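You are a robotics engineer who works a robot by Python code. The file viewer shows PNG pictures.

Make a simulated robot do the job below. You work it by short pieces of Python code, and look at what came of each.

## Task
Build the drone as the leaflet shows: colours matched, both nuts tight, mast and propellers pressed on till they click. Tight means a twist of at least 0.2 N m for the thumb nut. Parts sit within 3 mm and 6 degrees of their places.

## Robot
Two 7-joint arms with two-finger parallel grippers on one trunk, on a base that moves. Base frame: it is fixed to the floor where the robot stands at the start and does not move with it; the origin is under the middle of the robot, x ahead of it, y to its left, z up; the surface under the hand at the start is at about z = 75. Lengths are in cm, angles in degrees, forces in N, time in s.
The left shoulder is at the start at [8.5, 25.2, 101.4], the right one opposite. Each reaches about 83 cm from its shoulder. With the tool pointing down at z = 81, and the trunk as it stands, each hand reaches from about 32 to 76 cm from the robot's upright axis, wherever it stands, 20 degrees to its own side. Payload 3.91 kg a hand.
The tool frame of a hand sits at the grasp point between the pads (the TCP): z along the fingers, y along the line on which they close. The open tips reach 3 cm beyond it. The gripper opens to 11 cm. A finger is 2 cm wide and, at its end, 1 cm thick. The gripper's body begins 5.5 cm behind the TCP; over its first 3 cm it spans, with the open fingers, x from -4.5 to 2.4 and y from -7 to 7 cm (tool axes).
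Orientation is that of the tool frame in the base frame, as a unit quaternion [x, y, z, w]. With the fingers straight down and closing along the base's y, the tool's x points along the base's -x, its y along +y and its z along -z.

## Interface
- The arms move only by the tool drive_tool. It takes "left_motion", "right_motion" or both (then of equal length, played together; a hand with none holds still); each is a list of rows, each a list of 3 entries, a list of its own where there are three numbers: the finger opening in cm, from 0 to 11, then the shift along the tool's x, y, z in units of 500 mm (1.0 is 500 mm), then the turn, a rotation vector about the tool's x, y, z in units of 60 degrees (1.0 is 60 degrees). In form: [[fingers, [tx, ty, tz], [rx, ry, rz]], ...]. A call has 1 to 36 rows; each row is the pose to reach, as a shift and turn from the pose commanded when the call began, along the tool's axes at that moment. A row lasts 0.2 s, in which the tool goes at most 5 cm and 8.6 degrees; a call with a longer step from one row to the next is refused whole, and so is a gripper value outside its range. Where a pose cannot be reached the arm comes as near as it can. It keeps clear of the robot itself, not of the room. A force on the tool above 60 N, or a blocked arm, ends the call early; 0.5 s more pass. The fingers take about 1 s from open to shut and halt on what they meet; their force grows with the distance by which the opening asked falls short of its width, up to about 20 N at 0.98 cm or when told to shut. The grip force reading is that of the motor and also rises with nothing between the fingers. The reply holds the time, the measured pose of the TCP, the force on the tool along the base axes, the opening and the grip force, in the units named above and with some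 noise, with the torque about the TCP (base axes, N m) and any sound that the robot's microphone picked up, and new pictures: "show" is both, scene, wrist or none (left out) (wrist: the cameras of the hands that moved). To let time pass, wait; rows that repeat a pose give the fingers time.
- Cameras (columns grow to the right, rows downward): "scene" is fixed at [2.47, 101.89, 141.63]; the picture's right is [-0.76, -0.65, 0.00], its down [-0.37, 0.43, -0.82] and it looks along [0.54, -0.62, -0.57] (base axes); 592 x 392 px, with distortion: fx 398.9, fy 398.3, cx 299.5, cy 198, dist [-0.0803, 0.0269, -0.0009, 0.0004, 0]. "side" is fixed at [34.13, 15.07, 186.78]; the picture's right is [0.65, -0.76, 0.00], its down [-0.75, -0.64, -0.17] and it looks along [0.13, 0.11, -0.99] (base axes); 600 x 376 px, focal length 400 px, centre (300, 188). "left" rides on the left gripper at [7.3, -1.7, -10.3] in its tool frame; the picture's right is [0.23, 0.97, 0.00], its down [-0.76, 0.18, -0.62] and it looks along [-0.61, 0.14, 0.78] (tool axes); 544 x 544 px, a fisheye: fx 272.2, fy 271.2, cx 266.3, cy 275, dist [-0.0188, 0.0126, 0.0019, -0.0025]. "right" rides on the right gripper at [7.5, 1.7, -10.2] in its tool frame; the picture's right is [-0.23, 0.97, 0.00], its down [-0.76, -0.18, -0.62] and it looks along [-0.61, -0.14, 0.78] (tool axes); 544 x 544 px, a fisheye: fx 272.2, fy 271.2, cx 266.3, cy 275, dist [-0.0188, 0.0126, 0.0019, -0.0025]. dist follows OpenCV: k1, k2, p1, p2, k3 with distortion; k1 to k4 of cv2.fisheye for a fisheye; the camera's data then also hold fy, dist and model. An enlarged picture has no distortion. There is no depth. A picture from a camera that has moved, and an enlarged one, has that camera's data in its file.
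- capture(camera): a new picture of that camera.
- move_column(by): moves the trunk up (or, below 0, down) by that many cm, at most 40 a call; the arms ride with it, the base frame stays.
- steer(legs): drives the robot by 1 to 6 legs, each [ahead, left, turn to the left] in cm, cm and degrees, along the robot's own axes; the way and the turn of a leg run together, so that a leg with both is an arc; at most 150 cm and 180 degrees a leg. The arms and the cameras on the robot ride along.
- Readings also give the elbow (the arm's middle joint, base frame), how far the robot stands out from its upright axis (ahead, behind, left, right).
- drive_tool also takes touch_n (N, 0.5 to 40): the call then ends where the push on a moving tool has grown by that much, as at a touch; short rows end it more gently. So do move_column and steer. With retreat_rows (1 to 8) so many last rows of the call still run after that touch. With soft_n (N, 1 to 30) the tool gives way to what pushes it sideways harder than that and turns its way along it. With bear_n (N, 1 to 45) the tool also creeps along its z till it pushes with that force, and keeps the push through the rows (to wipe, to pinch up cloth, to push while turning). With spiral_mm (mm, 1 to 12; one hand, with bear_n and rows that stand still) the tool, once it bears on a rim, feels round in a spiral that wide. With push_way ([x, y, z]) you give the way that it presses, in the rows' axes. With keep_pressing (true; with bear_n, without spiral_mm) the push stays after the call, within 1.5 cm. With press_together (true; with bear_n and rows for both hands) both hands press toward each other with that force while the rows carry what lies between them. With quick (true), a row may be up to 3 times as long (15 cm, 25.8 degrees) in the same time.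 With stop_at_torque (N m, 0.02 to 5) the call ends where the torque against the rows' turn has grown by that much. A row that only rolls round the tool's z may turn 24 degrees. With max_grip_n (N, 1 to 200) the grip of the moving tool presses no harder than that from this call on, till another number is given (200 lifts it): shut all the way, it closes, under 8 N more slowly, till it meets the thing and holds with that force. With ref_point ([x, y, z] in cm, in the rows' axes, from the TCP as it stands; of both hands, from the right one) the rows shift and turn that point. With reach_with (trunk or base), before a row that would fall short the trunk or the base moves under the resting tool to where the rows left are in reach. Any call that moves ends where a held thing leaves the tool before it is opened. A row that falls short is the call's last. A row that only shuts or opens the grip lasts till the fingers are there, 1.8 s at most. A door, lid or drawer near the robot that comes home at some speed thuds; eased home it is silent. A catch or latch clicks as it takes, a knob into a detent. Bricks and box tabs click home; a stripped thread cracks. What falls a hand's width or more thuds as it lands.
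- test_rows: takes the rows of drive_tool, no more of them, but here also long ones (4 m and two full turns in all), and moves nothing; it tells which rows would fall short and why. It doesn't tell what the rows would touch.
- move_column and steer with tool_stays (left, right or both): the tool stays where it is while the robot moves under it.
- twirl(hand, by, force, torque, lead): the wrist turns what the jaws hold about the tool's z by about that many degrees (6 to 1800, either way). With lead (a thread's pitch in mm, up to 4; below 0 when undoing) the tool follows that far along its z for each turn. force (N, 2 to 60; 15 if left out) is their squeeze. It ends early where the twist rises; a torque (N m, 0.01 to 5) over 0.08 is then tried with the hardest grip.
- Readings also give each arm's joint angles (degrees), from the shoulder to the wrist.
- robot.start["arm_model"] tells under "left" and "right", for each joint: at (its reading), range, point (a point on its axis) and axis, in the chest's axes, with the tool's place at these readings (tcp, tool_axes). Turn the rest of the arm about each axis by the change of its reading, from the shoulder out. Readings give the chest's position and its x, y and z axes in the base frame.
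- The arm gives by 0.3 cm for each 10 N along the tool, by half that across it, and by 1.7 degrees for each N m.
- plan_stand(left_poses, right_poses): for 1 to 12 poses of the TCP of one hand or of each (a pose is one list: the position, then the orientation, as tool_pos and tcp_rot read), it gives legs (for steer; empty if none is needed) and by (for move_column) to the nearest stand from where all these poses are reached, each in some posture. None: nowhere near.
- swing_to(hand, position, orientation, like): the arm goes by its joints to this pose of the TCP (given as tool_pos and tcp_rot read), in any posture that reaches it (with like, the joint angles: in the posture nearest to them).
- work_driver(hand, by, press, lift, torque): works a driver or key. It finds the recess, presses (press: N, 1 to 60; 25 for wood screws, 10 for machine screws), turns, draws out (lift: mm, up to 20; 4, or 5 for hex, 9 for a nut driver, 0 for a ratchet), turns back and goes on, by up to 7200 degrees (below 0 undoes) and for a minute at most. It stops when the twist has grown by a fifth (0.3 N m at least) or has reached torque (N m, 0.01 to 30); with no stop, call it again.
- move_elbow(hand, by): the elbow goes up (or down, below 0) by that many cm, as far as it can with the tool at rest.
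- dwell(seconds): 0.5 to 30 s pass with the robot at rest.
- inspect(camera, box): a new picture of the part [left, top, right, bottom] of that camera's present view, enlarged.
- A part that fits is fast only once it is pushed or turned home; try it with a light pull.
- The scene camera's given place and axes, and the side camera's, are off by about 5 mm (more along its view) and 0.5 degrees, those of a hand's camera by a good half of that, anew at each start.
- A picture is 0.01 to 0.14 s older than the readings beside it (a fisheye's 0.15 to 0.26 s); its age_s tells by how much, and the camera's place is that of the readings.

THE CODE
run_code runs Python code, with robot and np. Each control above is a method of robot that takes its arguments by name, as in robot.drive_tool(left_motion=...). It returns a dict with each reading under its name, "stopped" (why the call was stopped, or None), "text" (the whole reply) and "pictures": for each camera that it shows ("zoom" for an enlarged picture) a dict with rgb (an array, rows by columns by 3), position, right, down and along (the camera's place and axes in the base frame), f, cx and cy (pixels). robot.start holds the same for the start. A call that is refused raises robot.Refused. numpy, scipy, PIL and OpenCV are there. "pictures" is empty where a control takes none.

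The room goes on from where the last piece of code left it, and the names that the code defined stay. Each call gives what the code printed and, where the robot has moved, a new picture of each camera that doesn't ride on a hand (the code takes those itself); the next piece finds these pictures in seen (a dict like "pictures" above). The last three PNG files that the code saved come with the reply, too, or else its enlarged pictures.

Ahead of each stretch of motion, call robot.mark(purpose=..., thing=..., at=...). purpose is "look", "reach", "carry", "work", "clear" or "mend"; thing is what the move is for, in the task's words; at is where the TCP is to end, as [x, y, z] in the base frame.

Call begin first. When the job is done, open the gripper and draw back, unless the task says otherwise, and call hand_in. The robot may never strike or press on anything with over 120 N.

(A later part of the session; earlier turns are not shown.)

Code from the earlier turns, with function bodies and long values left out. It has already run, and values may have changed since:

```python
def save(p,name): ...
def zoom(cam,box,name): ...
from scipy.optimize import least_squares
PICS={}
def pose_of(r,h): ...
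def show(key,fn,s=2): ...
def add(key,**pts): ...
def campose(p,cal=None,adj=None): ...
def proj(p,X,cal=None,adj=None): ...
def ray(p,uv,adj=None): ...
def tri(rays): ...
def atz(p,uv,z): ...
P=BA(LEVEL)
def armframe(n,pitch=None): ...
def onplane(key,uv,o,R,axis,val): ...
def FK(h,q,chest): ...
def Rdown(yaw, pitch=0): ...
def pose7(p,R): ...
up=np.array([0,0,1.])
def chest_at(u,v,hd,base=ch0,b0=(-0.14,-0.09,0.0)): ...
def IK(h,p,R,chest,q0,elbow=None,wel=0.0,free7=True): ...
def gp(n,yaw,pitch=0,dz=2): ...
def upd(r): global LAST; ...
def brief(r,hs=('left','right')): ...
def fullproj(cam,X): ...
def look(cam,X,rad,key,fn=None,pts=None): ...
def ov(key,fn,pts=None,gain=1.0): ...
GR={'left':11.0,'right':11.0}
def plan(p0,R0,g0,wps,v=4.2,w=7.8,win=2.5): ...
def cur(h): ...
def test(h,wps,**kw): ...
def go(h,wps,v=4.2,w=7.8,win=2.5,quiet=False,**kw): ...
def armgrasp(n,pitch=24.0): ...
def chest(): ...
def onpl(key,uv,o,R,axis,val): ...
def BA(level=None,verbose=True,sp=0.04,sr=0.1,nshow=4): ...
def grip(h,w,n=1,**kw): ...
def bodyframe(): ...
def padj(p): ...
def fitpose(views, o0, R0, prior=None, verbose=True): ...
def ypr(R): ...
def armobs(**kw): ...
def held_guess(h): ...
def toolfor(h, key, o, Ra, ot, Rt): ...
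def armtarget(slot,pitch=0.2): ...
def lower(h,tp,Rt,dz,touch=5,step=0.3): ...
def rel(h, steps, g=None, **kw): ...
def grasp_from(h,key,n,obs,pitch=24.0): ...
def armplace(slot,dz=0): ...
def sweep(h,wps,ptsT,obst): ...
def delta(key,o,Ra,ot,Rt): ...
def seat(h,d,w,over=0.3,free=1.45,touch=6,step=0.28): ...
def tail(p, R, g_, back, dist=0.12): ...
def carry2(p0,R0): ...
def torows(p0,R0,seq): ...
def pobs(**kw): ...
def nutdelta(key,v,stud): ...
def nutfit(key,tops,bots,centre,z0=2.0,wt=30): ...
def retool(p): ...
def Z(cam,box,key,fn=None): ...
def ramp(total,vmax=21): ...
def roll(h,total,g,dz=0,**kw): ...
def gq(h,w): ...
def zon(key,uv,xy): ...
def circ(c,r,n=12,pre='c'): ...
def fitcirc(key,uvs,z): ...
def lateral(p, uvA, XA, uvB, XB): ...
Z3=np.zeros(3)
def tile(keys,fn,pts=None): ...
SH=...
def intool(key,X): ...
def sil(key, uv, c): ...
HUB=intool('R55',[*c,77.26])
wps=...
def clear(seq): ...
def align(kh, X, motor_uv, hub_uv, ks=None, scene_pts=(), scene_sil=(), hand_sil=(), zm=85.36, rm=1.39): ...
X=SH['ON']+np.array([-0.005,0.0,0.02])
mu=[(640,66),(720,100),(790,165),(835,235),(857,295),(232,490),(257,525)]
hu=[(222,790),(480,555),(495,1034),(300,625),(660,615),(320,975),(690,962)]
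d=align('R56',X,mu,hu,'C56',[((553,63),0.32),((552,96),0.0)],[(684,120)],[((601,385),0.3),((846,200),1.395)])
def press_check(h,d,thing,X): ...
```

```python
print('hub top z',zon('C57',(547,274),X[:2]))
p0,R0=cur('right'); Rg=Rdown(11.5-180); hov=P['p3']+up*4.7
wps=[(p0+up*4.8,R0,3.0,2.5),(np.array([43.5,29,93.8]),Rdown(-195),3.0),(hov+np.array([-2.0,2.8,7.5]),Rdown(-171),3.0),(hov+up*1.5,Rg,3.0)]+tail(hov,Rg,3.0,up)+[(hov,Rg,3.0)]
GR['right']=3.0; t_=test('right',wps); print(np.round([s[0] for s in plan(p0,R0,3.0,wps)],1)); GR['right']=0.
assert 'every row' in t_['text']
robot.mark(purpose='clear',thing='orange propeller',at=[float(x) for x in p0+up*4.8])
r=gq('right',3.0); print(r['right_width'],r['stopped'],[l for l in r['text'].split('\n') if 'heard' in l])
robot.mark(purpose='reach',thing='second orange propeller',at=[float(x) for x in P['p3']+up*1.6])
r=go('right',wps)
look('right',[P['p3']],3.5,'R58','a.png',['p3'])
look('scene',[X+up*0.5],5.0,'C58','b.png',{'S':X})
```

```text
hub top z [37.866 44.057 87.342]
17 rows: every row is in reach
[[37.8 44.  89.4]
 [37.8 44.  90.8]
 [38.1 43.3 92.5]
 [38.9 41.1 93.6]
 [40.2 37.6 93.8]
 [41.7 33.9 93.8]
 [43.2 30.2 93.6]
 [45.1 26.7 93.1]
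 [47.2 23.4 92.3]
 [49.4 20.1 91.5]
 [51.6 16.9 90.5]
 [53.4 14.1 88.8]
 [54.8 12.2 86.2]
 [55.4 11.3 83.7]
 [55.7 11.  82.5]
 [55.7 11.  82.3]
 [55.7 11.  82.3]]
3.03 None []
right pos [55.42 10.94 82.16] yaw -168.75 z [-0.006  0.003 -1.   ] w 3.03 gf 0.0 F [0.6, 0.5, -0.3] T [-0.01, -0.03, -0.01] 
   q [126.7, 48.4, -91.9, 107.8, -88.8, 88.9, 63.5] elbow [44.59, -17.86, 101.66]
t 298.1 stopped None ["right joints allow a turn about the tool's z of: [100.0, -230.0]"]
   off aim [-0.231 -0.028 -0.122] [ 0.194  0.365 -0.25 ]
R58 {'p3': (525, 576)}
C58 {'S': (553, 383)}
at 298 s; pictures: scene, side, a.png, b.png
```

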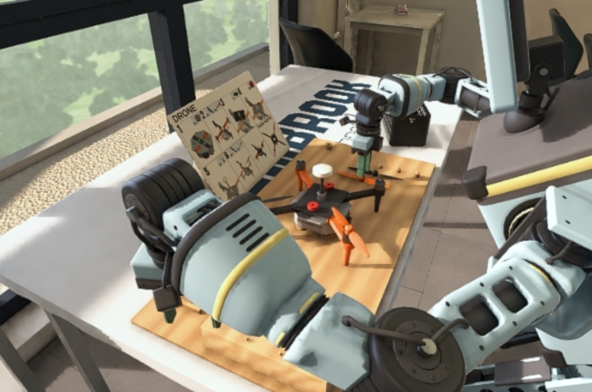

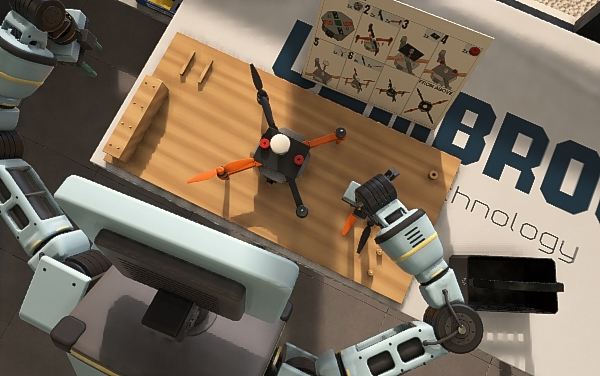

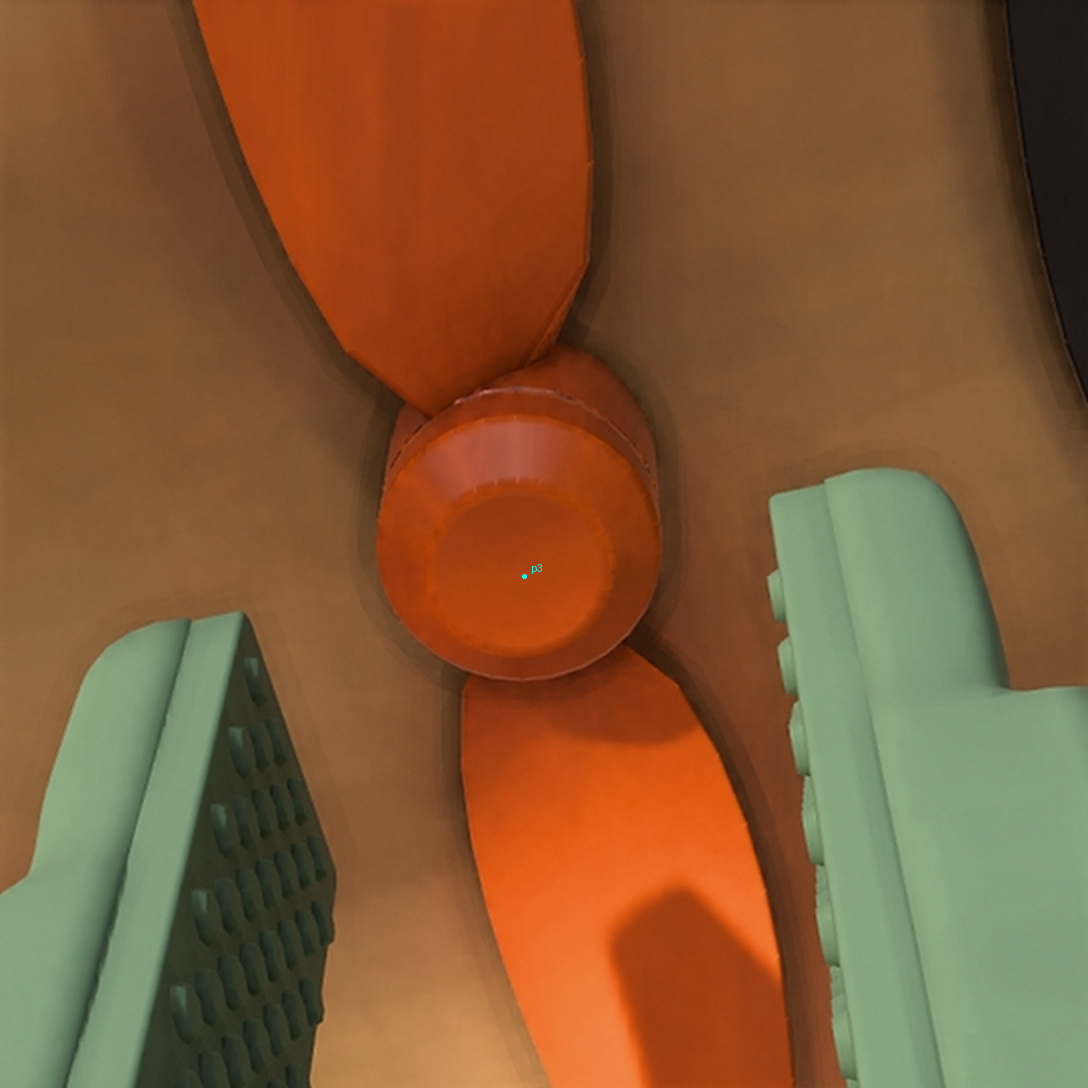

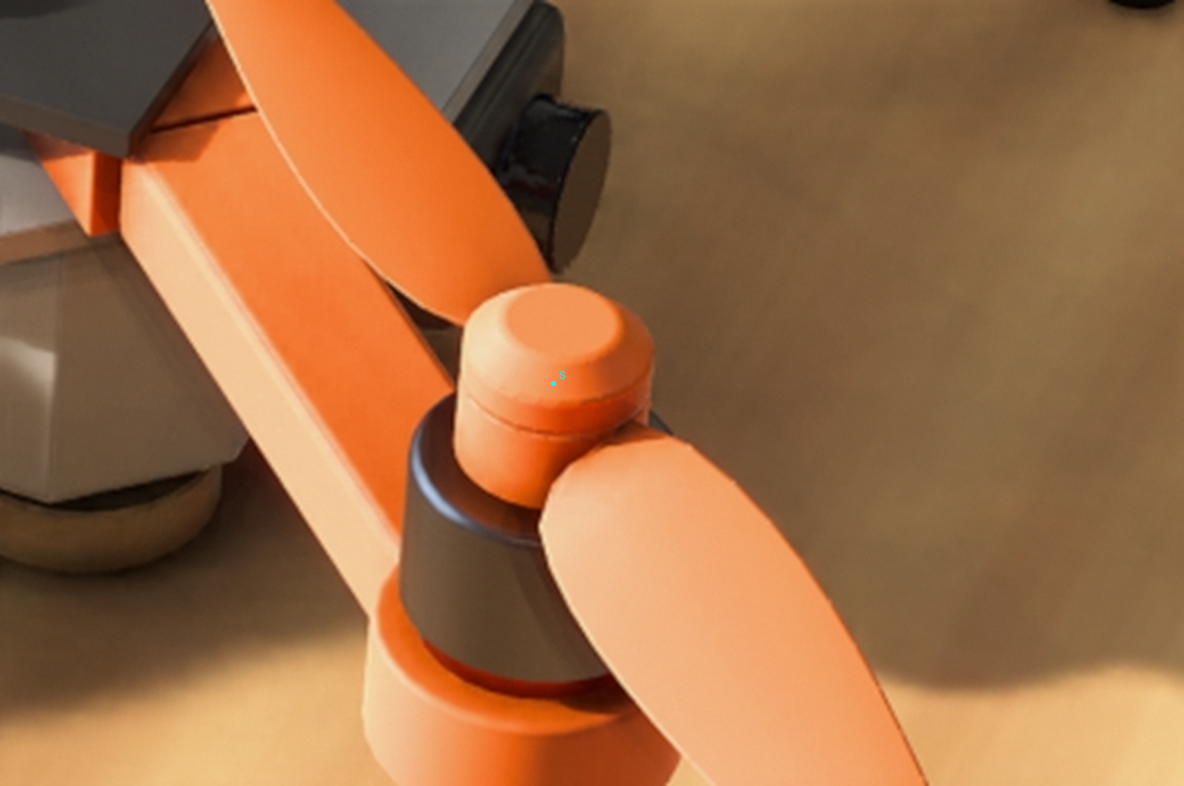

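```python
c,rr,res=fitcirc('R58',[(376,550),(662,547),(519,414),(519,681),(418,453),(620,453),(418,642),(620,642)],77.26); t,R=PICS['R58']['tool']; print(c,rr,res,t)
ax=t+R[:,2]*2.0
d=np.array([c[0]-ax[0],c[1]-ax[1],79.2-t[2]]); print(d); dxy=np.array([d[0],d[1],0])
assert np.linalg.norm(dxy)<0.5
robot.mark(purpose='reach',thing='second orange propeller',at=[55.65,10.97,79.2])
r=rel('right',[(dxy*0.6+up*d[2]*0.25,Z3,2.6),(dxy+up*d[2]*0.65,Z3,2.6),(dxy+up*d[2]*0.92,Z3,2.6),(d,Z3,2.6)])
assert not r['stopped'] and abs(r['right_ft_force'][2])<2
r=grip('right',0.0)
look('right',[P['p3']-up*0.8],2.2,'R59','a.png',['p3'])
look('right',[P['p3']-up*0.8],9.5,'R59w','b.png',['p3','p4'])
```

```text
[55.668 11.013] 0.9592582025413674 [-0.     0.     0.     0.    -0.007  0.007  0.007 -0.007] [55.574 10.804 82.209]
[ 0.105  0.203 -3.009]
right pos [55.42 11.1  79.29] yaw -168.75 z [-0.006  0.003 -1.   ] w 2.63 gf 0.0 F [0.2, -1.6, 1.8] T [-0.08, -0.02, 0.0] 
   q [123.7, 47.8, -93.0, 107.1, -91.8, 86.3, 63.5] elbow [45.02, -18.05, 100.25]
t 299.2 stopped None ["right joints allow a turn about the tool's z of: [100.0, -230.0]"]
   moved [ 0.    0.16 -2.87]
right pos [55.43 11.05 79.28] yaw -168.86 z [-0.002  0.002 -1.   ] w 1.85 gf 20.1 F [0.5, -1.0, 2.7] T [-0.07, -0.05, 0.01] 
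   q [123.7, 47.8, -93.1, 107.2, -92.0, 86.3, 63.6] elbow [45.02, -18.05, 100.25]
t 299.8 stopped None ["right joints allow a turn about the tool's z of: [100.0, -230.0]"]
R59 {'p3': (512, 633)}
R59w {'p3': (531, 670), 'p4': (742, 711)}
at 300 s; pictures: scene, side, a.png, b.png
```

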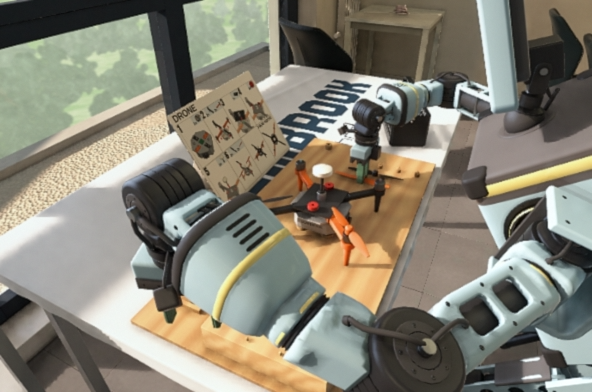

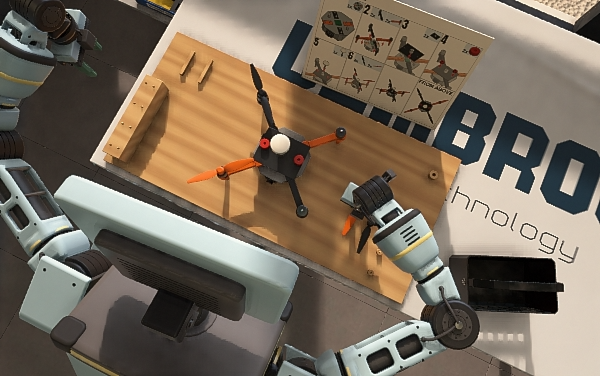

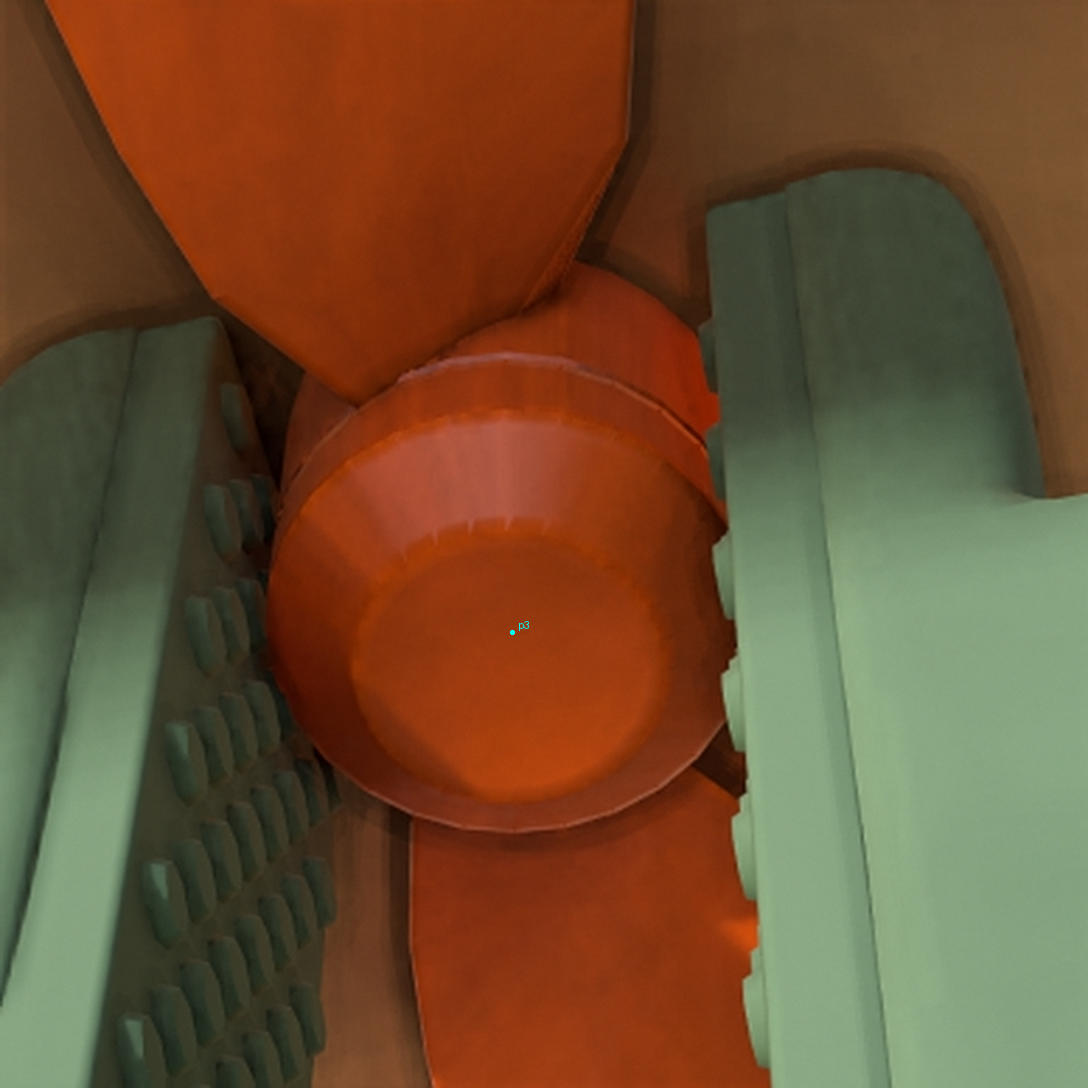

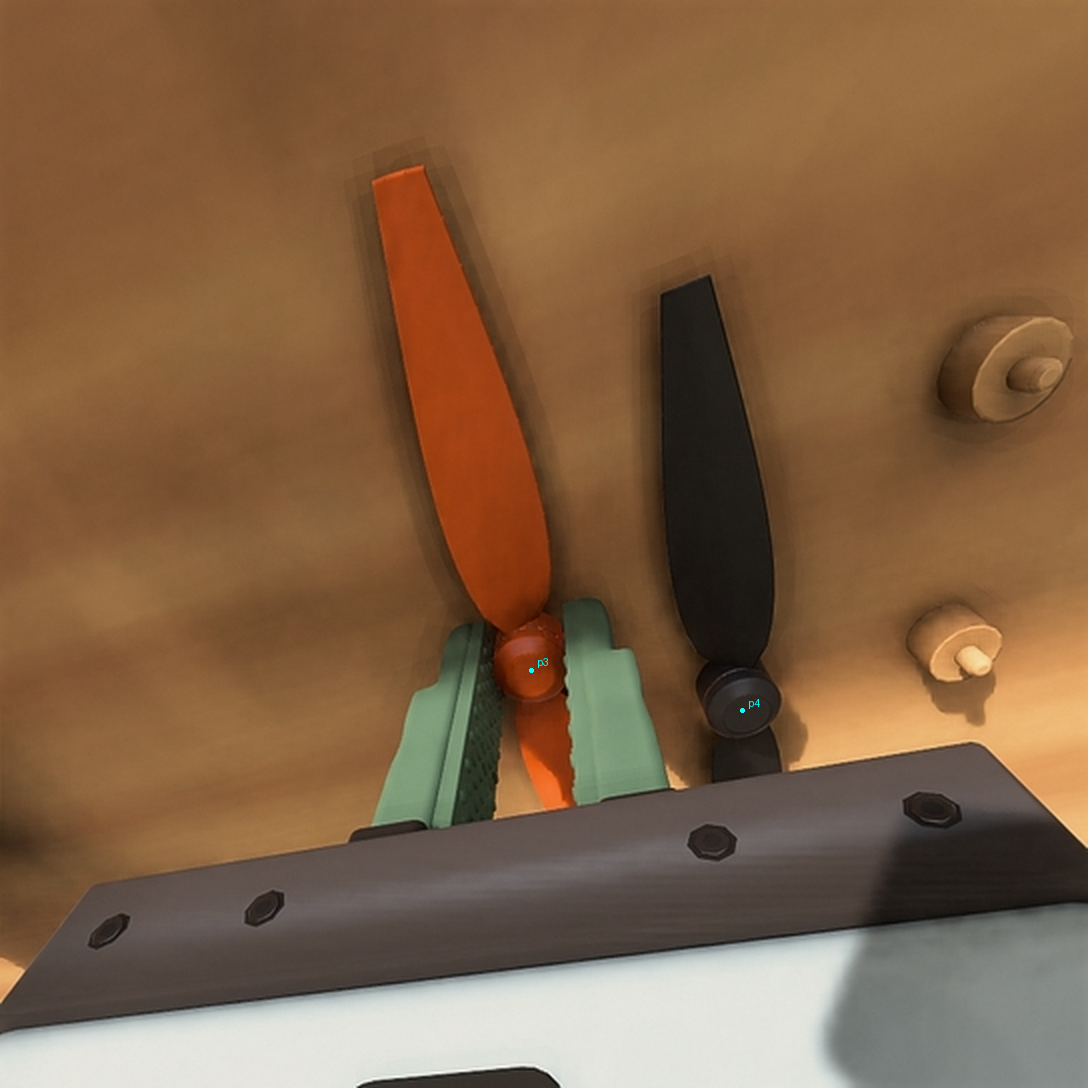

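```python
c,rr,res=fitcirc('R59',[(268,620),(505,408),(512,832),(352,450),(665,447),(345,780),(690,765)],77.26); print(c,rr,res,intool('R59',[*c,77.26]),PICS['R59']['tool'][0])
p0,R0=cur('right'); Ro=Rdown(-209.6); X=SH['OF']; tgt=X+up*(HUB[2]+1.36+1.2)
wps=[(p0+up*2.0,R0,0.,2.0),(p0+np.array([0.8,1.2,10.5]),Rdown(-172),0.),(tgt+np.array([-2.2,-3.4,1.4]),Rdown(-204),0.),(tgt+up*0.8,Ro,0.,2.5)]+tail(tgt,Ro,0.,up)+[(tgt,Ro,0.)]
assert 'every row' in test('right',wps)['text']
clear(plan(p0,R0,0.,wps))
robot.mark(purpose='carry',thing='second orange propeller',at=[float(x) for x in X+up*2.4])
r=go('right',wps)
look('right',[X+up*1.5,X-up*2],2.1,'R60'); ov('R60','a.png',{'S':X},gain=1.3)
look('scene',[X+up*2,X-up*1],2.0,'C60','b.png',{'S':X})
```

```text
[55.482 10.983] 0.9667412589396105 [-0.014 -0.017 -0.003  0.01   0.016  0.016 -0.008] [-0.016 -0.043  1.928] [55.511 10.943 79.187]
13 rows: every row is in reach
[55.4 11.  79.7] mast 25.0 z 76.7 {'BF': 37.5, 'OF': 14.8, 'BN': 12.5, 'ON': 35.8}
[55.5 11.2 81.3] mast 24.9 z 78.3 {'BF': 37.4, 'OF': 14.7, 'BN': 12.4, 'ON': 35.7}
[55.7 11.5 84.5] mast 24.6 z 81.5 {'BF': 37.2, 'OF': 14.5, 'BN': 12.0, 'ON': 35.3}
[56.4 12.5 87.8] mast 23.7 z 84.8 {'BF': 36.8, 'OF': 13.8, 'BN': 10.9, 'ON': 34.1}
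[57.6 14.3 90. ] mast 21.7 z 87.0 {'BF': 35.6, 'OF': 12.7, 'BN': 9.0, 'ON': 32.0}
[59.4 17.1 90.8] mast 18.0 z 87.8 {'BF': 32.9, 'OF': 10.9, 'BN': 7.7, 'ON': 29.1}
[61.4 19.9 91.5] mast 13.9 z 88.5 {'BF': 29.1, 'OF': 8.4, 'BN': 8.9, 'ON': 26.6}
[63.2 22.7 92. ] mast 10.5 z 89.0 {'BF': 24.9, 'OF': 5.5, 'BN': 11.8, 'ON': 25.0}
[64.8 25.1 92.1] mast 8.4 z 89.1 {'BF': 21.4, 'OF': 2.7, 'BN': 14.9, 'ON': 24.2}
[65.8 26.7 91.6] mast 7.7 z 88.6 {'BF': 19.3, 'OF': 0.9, 'BN': 17.0, 'ON': 24.0}
[66.3 27.4 91.2] mast 7.7 z 88.2 {'BF': 18.4, 'OF': 0.3, 'BN': 17.9, 'ON': 24.0}
[66.3 27.4 91. ] mast 7.7 z 88.0 {'BF': 18.3, 'OF': 0.3, 'BN': 18.0, 'ON': 24.0}
[66.3 27.4 91. ] mast 7.7 z 88.0 {'BF': 18.3, 'OF': 0.3, 'BN': 18.0, 'ON': 24.0}
right pos [66.37 27.44 90.96] yaw 150.68 z [ 0.001 -0.004 -1.   ] w 1.81 gf 20.4 F [0.0, 0.4, 0.1] T [0.0, -0.02, 0.0] 
   q [134.7, 10.7, -90.9, 53.1, -83.2, 96.3, 87.3] elbow [47.46, 2.84, 106.05]
t 302.6 stopped None ["right joints allow a turn about the tool's z of: [80.0, -260.0]"]
   off aim [ 0.09   0.03  -0.011] [-0.251 -0.052  0.276]
R60 {'S': (508, 495)}
C60 {'S': (566, 371)}
at 303 s; pictures: scene, side, a.png, b.png
```

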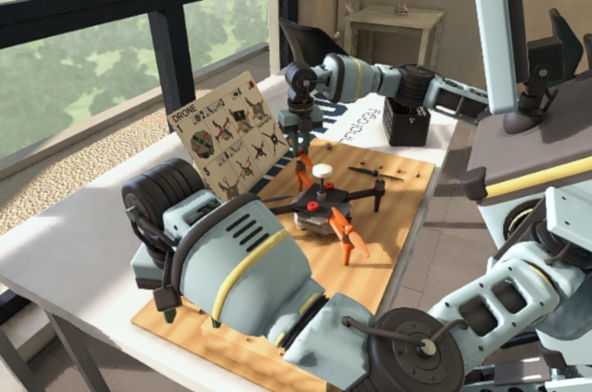

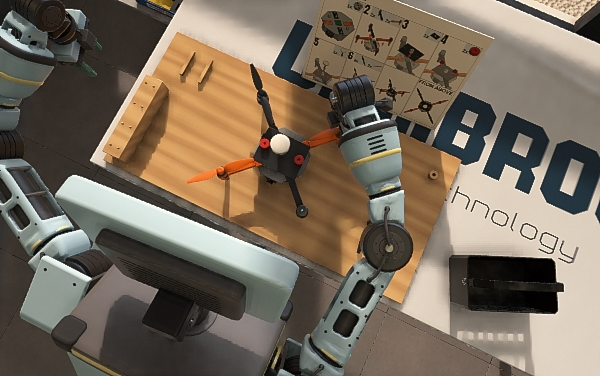

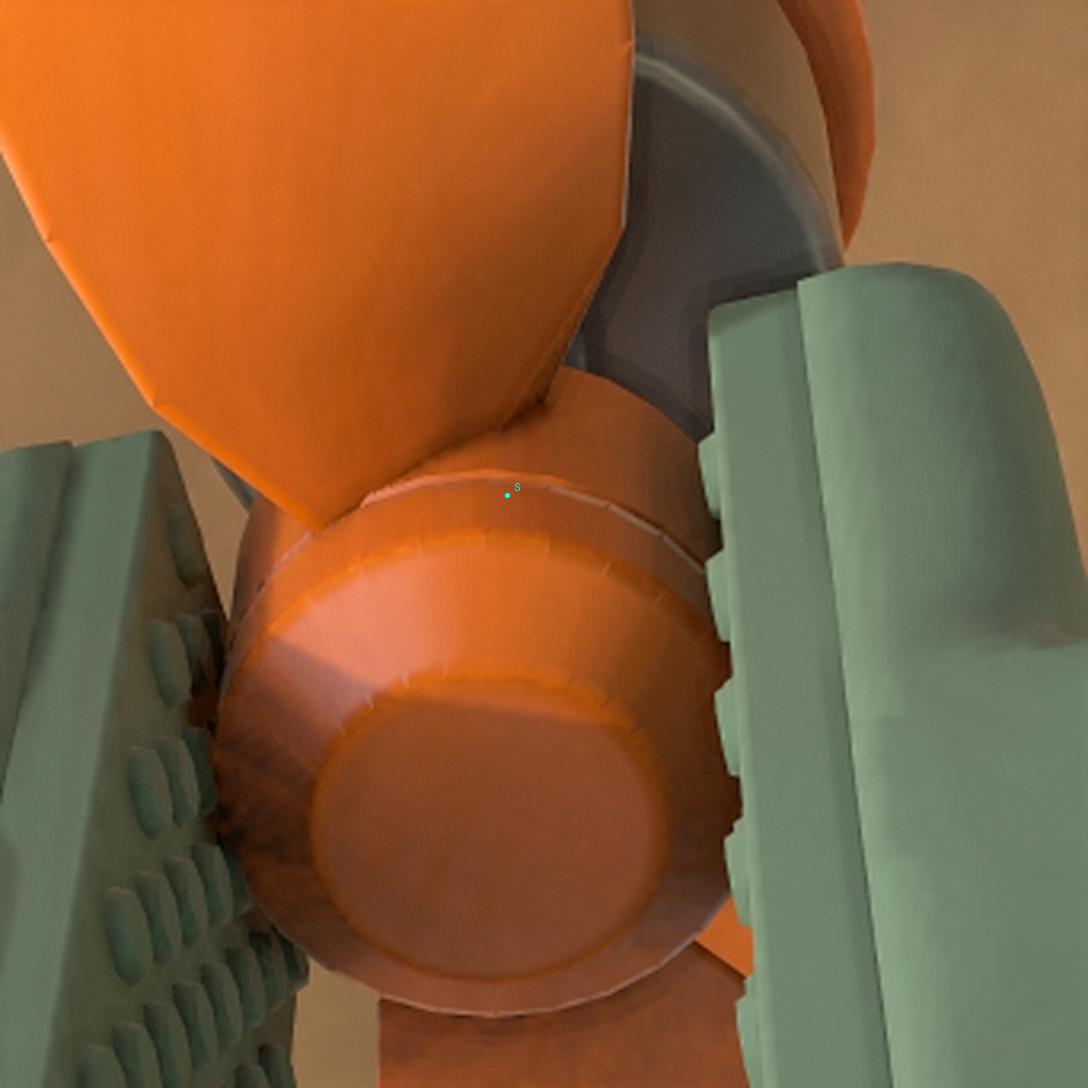

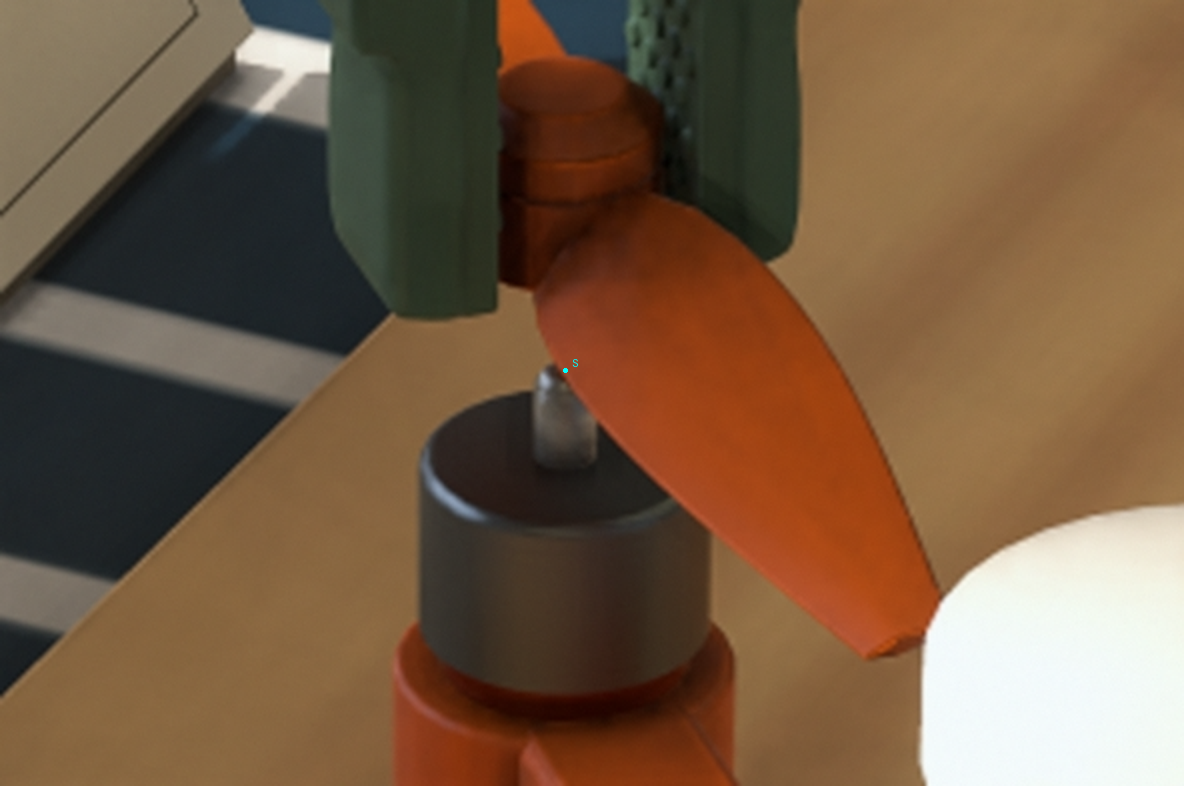

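```python
X=SH['OF']+np.array([0,0,-0.01]); print(proj(PICS['C60'],X))
mu=[(640,38),(715,72),(780,135),(825,205),(845,265),(213,460),(248,510)]
hu=[(214,770),(480,530),(495,1018),(295,600),(660,592),(320,962),(690,945)]
d=align('R60',X,mu,hu)
d=align('R60',X,mu,hu,'C60',[((566,85),0.32),((566,115),0.0)],[(664,125)],[((586,355),0.3),((836,190),1.395)])
```

```text
[[565.719 371.547]]
hub in tool [-0.023 -0.051  1.931] 0.9545614102993892
e [-0.036  0.077  0.093] res [-0.4  0.5 -0.2 -0.1 -0.1  0.2 -0.5 -0.2  0.5  0.6] sd [0.031 0.023 0.082]
d [-0.062 -0.042 -2.107]
hub in tool [-0.023 -0.051  1.931] 0.9545614102993892
e [-0.02   0.033  0.265] res [-0.9  0.3  0.2  0.8  1.2  0.8  0.4  0.3  1.5 -1.7  0.4 -1.7  0.6  0.7 -0.1  0.2  1.8] sd [0.013 0.008 0.019]
d [-0.077  0.002 -2.279]
at 303 s; pictures: none, as the robot has not moved
```

```python
def press_check(h,d,thing,X):
    robot.mark(purpose='work',thing=thing,at=[float(x) for x in X+up*2.4])
    r=seat(h,d,Z3,over=0.33,free=1.3,touch=7,step=0.28)
    if 'heard: snap' not in r['text']: print('NO SNAP'); return False
    Fz=r[h+'_ft_force'][2]; k=max(Fz,0)/22+0.11
    r=rel(h,[(up*k,Z3)]*4); print('pull',k,[l for l in r['text'].split('\n') if h+'_mean' in l or 'heard' in l]); return True
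press_check('right',np.array([-0.075,-0.005,-2.25]),'second orange propeller',X)
look('right',[X+up*0.5,X-up*2],2.1,'R61'); ov('R61','a.png',{'S':X},gain=1.3)
look('scene',[X+up*2,X-up*1],2.0,'C61','b.png',{'S':X})
```

```text
right pos [66.27 27.42 88.86] yaw 150.20 z [ 0.001 -0.002 -1.   ] w 1.81 gf 20.2 F [0.4, -0.4, 1.3] T [0.02, 0.0, 0.01] 
   q [132.8, 11.4, -91.4, 54.8, -84.1, 94.3, 88.6] elbow [47.85, 2.81, 105.07]
t 305.0 stopped stopped in row 8 (right hand): the force on the tool changed by as much as was asked; the commanded pose now lies on the row's line, as far along as the tool got ["right joints allow a turn about the tool's z of: [80.0, -260.0]", 'heard: snap', "stopped in row 8 (right hand): the force on the tool changed by as much as was asked; the commanded pose now lies on the row's line, as far along as the tool got"]
   moved [-0.1  -0.02 -2.1 ]
right pos [66.3  27.45 88.86] yaw 150.34 z [ 0.001 -0.002 -1.   ] w 1.81 gf 19.8 F [-0.8, -1.2, -2.4] T [0.01, 0.02, 0.03] 
   q [132.8, 11.2, -91.4, 54.4, -84.0, 94.4, 88.3] elbow [48.02, 3.14, 105.1]
t 305.8 stopped None ["right joints allow a turn about the tool's z of: [80.0, -260.0]"]
   moved [0.03 0.03 0.  ]
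pull 0.1690909090909091 ['right_mean force: [-2.05, -1.5, -2.1]']
R61 {'S': (502, 567)}
C61 {'S': (566, 372)}
at 306 s; pictures: scene, side, a.png, b.png
```

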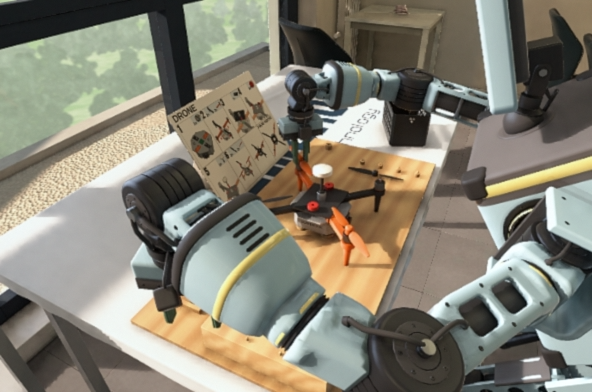

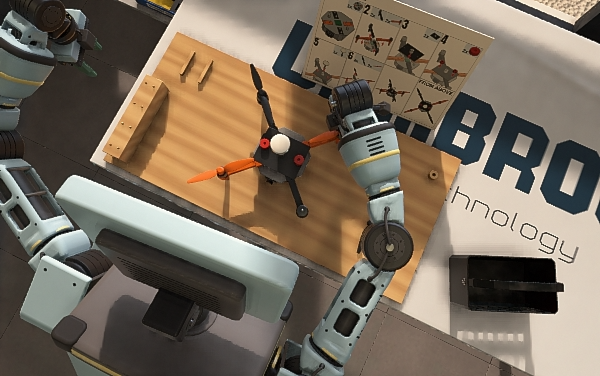

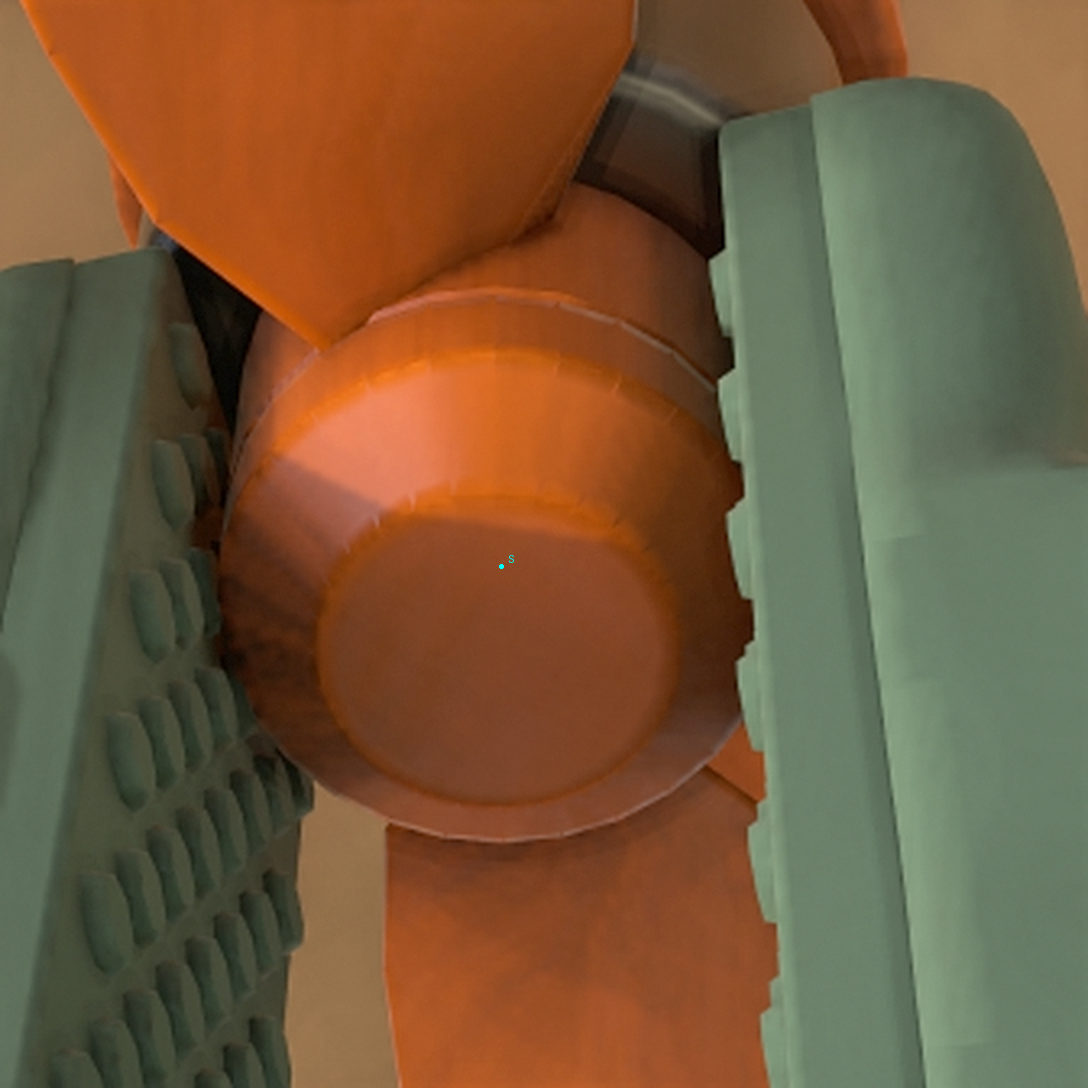

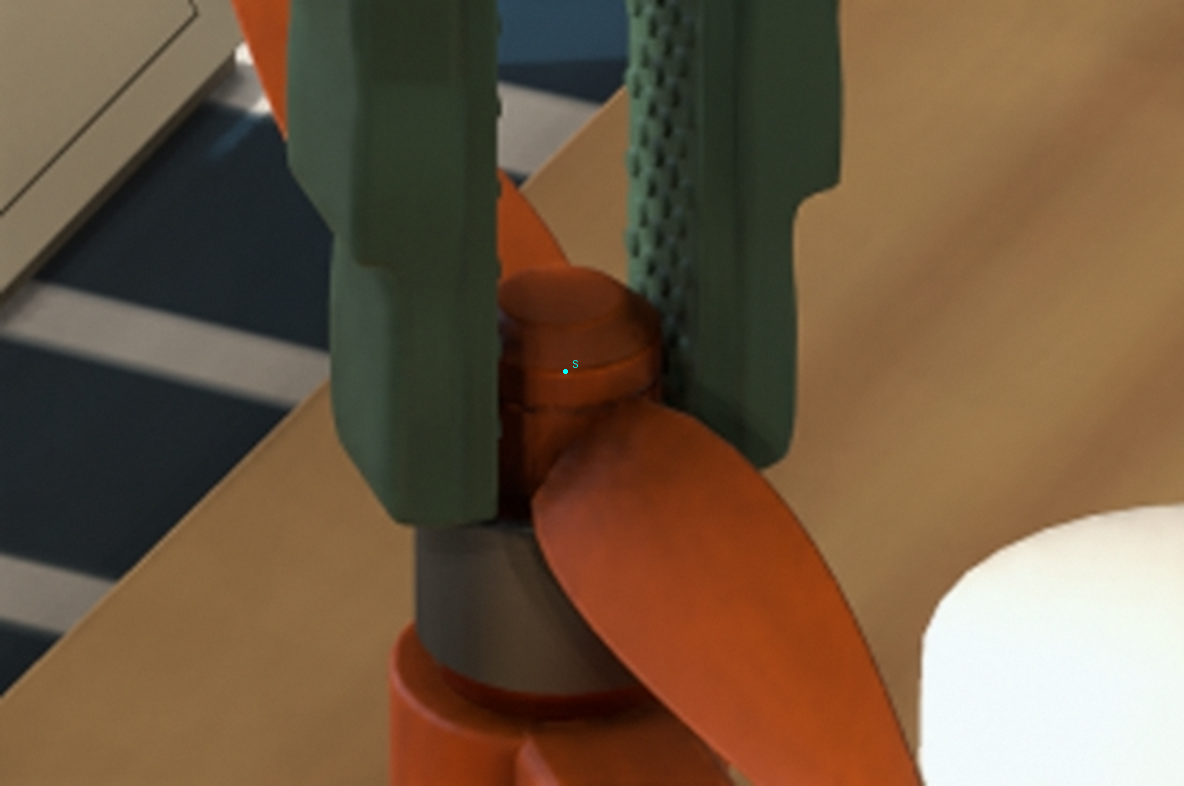

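```python
print('hub top z',zon('C61',(565,295),X[:2]))
p0,R0=cur('right'); Rg=Rdown(16.5-180); hov=P['p4']+up*4.7
wps=[(p0+up*4.6,R0,3.0,2.5),(p0+np.array([-4,-7,4.4]),Rdown(-196),3.0),(hov+np.array([1.4,2.6,6.0]),Rdown(-167),3.0),(hov+up*1.5,Rg,3.0)]+tail(hov,Rg,3.0,up)+[(hov,Rg,3.0)]
GR['right']=3.0; t_=test('right',wps); print(np.round([s[0] for s in plan(p0,R0,3.0,wps)],1)); GR['right']=0.
assert 'every row' in t_['text']
robot.mark(purpose='clear',thing='second orange propeller',at=[float(x) for x in p0+up*4.6])
r=gq('right',3.0); print(r['right_width'],r['stopped'],[l for l in r['text'].split('\n') if 'heard' in l])
robot.mark(purpose='reach',thing='second black propeller',at=[float(x) for x in P['p4']+up*1.6])
r=go('right',wps)
look('right',[P['p4']],3.5,'R62','a.png',['p4'])
look('scene',[X+up*0.5],5.0,'C62','b.png',{'S':X})
look('scene',[SH['BN']],2.6,'C62BN','c.png',SH)
```

```text
hub top z [66.288 27.417 87.288]
14 rows: every row is in reach
[[66.3 27.4 89.3]
 [66.3 27.4 90.6]
 [65.9 26.7 92.3]
 [64.7 24.7 93.2]
 [63.  21.6 93.1]
 [61.2 18.3 92.3]
 [59.5 15.2 91.1]
 [57.8 12.1 89.9]
 [56.3  9.2 88.1]
 [55.1  7.  85.8]
 [54.5  5.9 83.6]
 [54.3  5.6 82.5]
 [54.3  5.6 82.3]
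 [54.3  5.6 82.3]]
3.02 None []
right pos [54.41  5.51 82.3 ] yaw -163.56 z [-0.002 -0.    -1.   ] w 3.02 gf 0.2 F [-0.4, 0.4, -0.1] T [0.02, 0.0, 0.01] 
   q [126.4, 57.8, -91.0, 113.8, -89.2, 89.8, 54.8] elbow [41.4, -22.47, 101.66]
t 309.4 stopped None ["right joints allow a turn about the tool's z of: [110.0, -220.0]"]
   off aim [ 0.1   -0.113  0.018] [-0.016  0.113 -0.062]
R62 {'p4': (539, 555)}
C62 {'S': (569, 375)}
C62BN {'BN': (564, 316)}
at 309 s; pictures: scene, side, a.png, b.png, c.png
```

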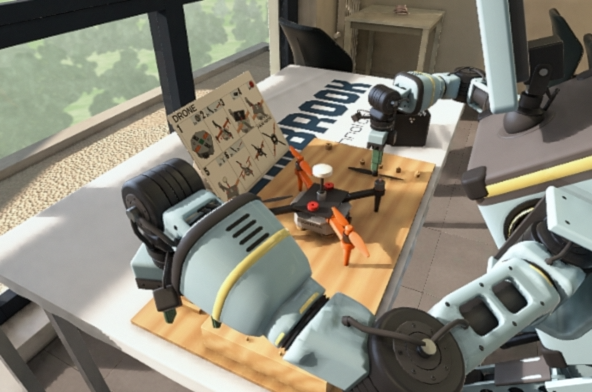

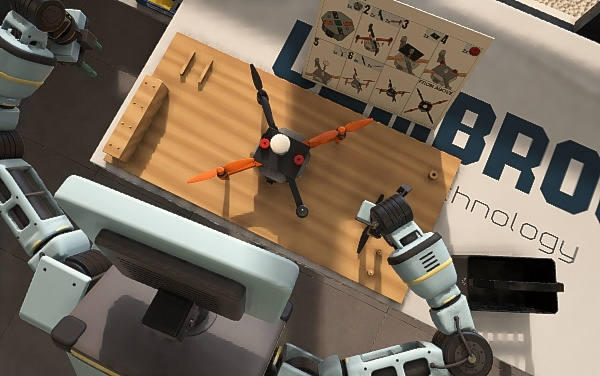

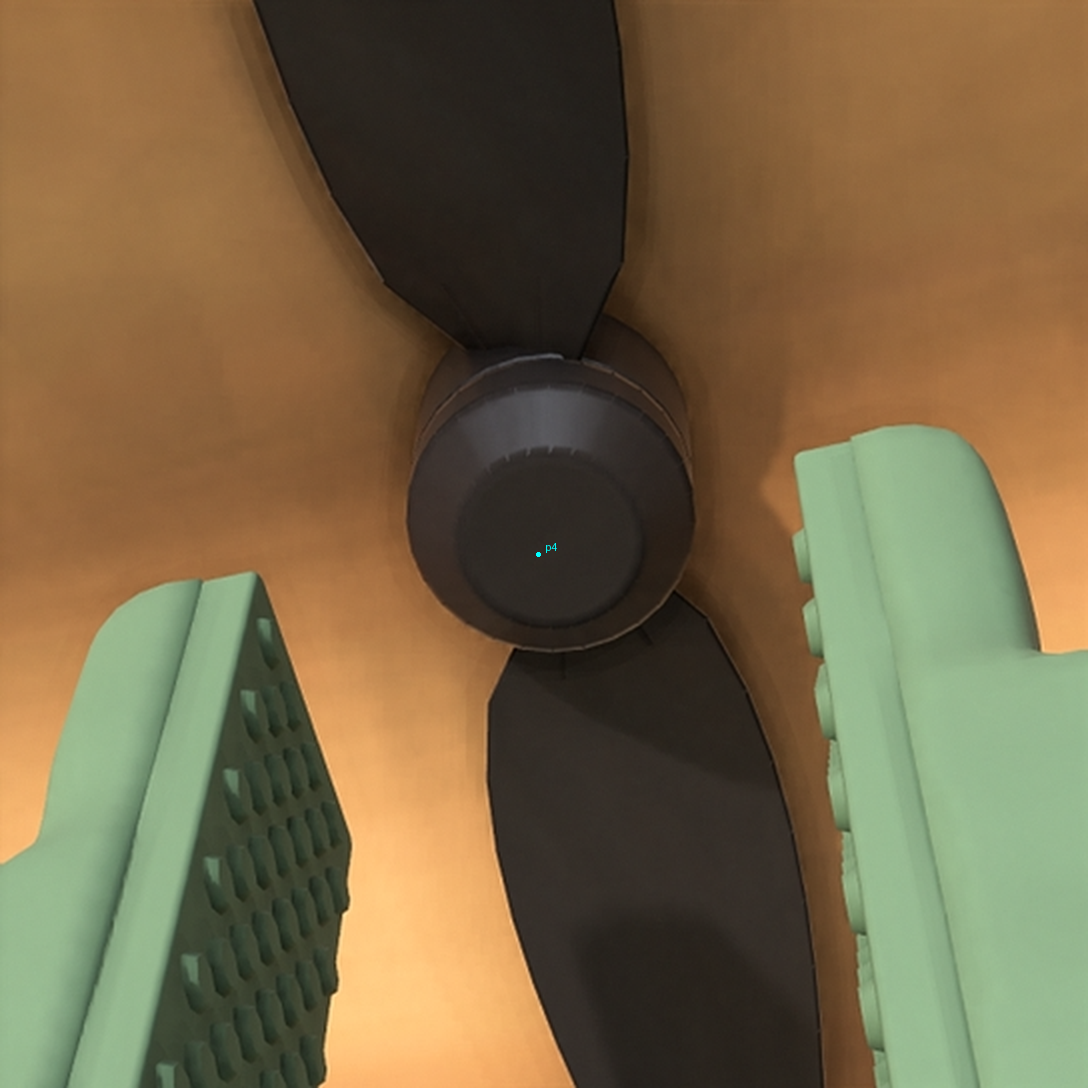

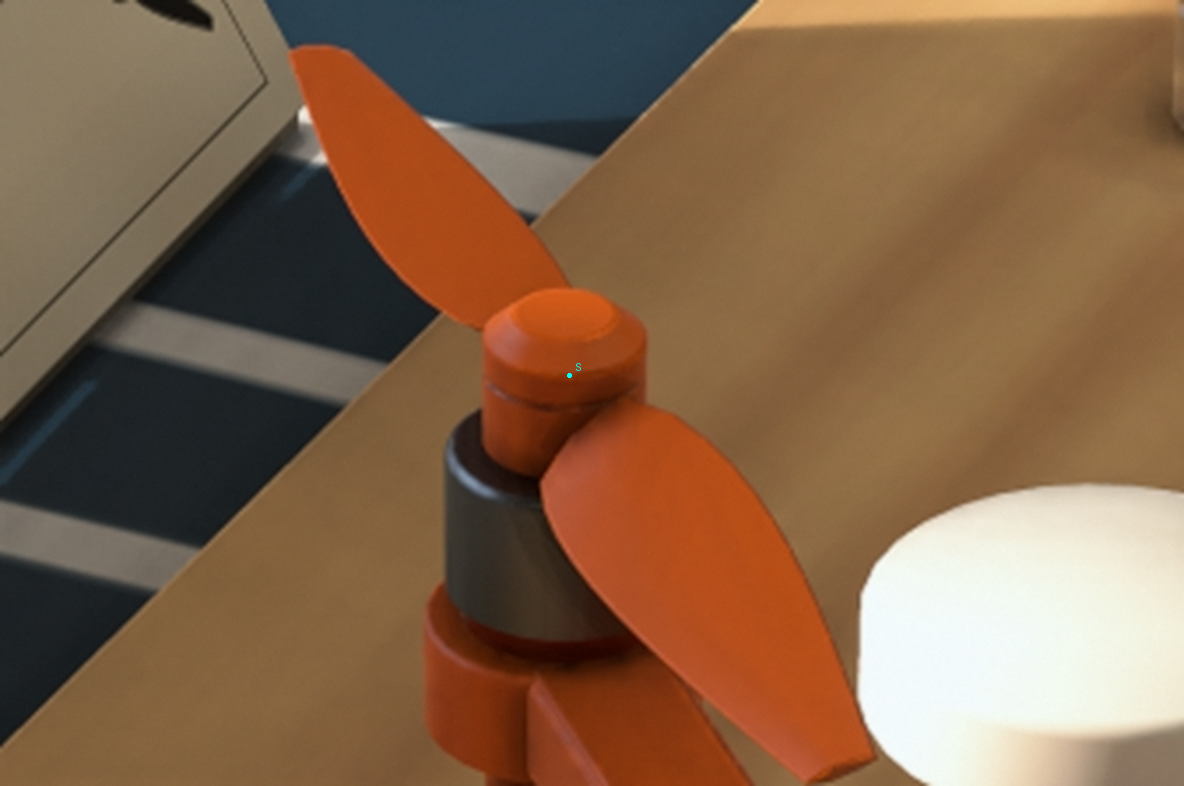

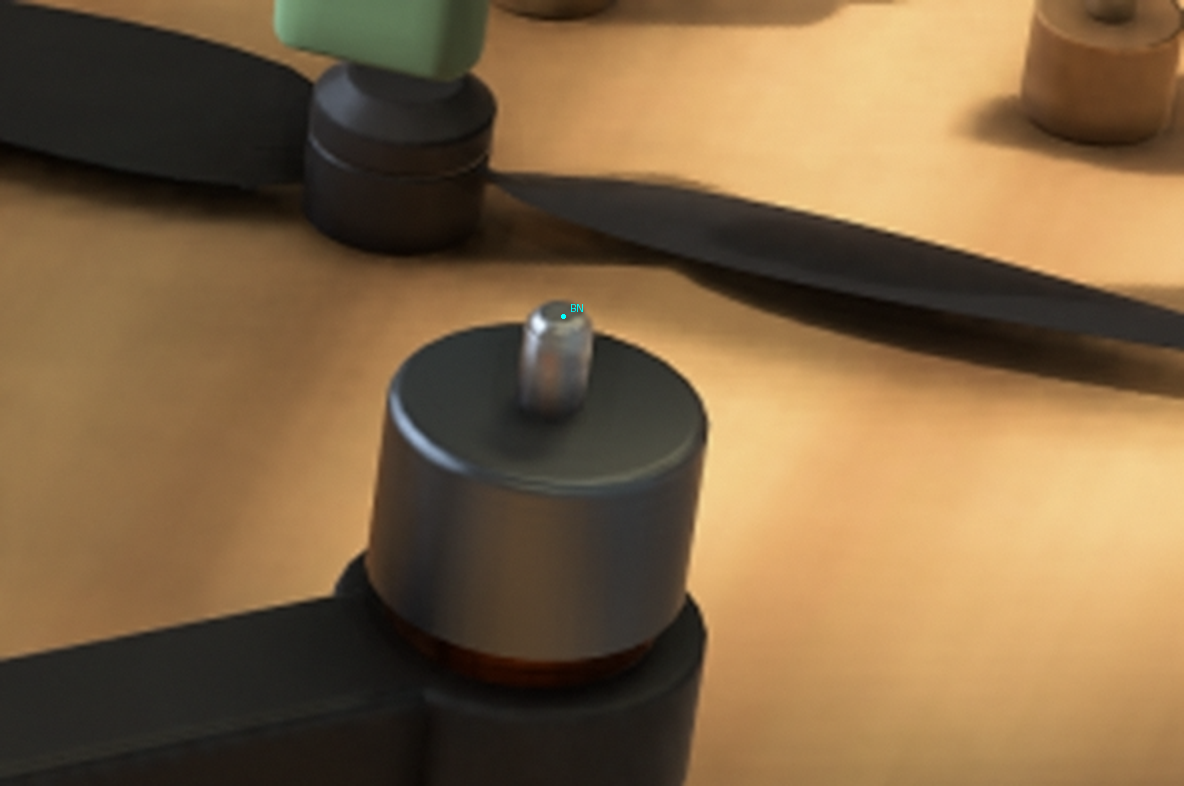

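```python
c,rr,res=fitcirc('R62',[(406,520),(695,518),(550,383),(551,652),(448,423),(653,423),(449,613),(653,613)],77.26); t,R=PICS['R62']['tool']; print(c,rr,res,t)
ax=t+R[:,2]*2.0
d=np.array([c[0]-ax[0],c[1]-ax[1],max(79.27-t[2],-2.95)]); print(d); dxy=np.array([d[0],d[1],0])
assert np.linalg.norm(dxy)<0.5
robot.mark(purpose='reach',thing='second black propeller',at=[54.35,5.6,79.25])
r=rel('right',[(dxy*0.6+up*d[2]*0.25,Z3,2.6),(dxy+up*d[2]*0.65,Z3,2.6),(dxy+up*d[2]*0.92,Z3,2.6),(d,Z3,2.6)])
assert not r['stopped'] and abs(r['right_ft_force'][2])<3
r=grip('right',0.0)
look('right',[P['p4']-up*0.8],2.2,'R63','a.png',['p4'])
look('scene',[P['p4']-up*0.3],2.2,'C63','b.png',['p4'])
```

```text
[54.387  5.554] 0.9579581809757451 [ 0.001 -0.     0.001 -0.001 -0.005  0.004  0.004 -0.003] [54.438  5.429 82.351]
[-0.045  0.122 -2.95 ]
right pos [54.43  5.75 79.42] yaw -163.67 z [-0.002 -0.    -1.   ] w 2.61 gf 0.1 F [-0.6, 0.2, 0.9] T [-0.03, -0.01, 0.01] 
   q [123.2, 57.3, -92.1, 113.5, -92.3, 87.0, 55.1] elbow [41.93, -22.42, 100.14]
t 310.5 stopped None ["right joints allow a turn about the tool's z of: [110.0, -220.0]"]
   moved [ 0.02  0.24 -2.88]
right pos [54.41  5.76 79.41] yaw -163.67 z [-0.002 -0.    -1.   ] w 1.81 gf 20.2 F [-0.8, 0.4, -0.1] T [-0.03, 0.0, 0.02] 
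   q [123.2, 57.3, -92.1, 113.5, -92.3, 87.0, 55.1] elbow [41.93, -22.42, 100.14]
t 311.1 stopped None ["right joints allow a turn about the tool's z of: [110.0, -220.0]"]
R63 {'p4': (494, 588)}
C63 {'p4': (597, 307)}
at 311 s; pictures: scene, side, a.png, b.png
```

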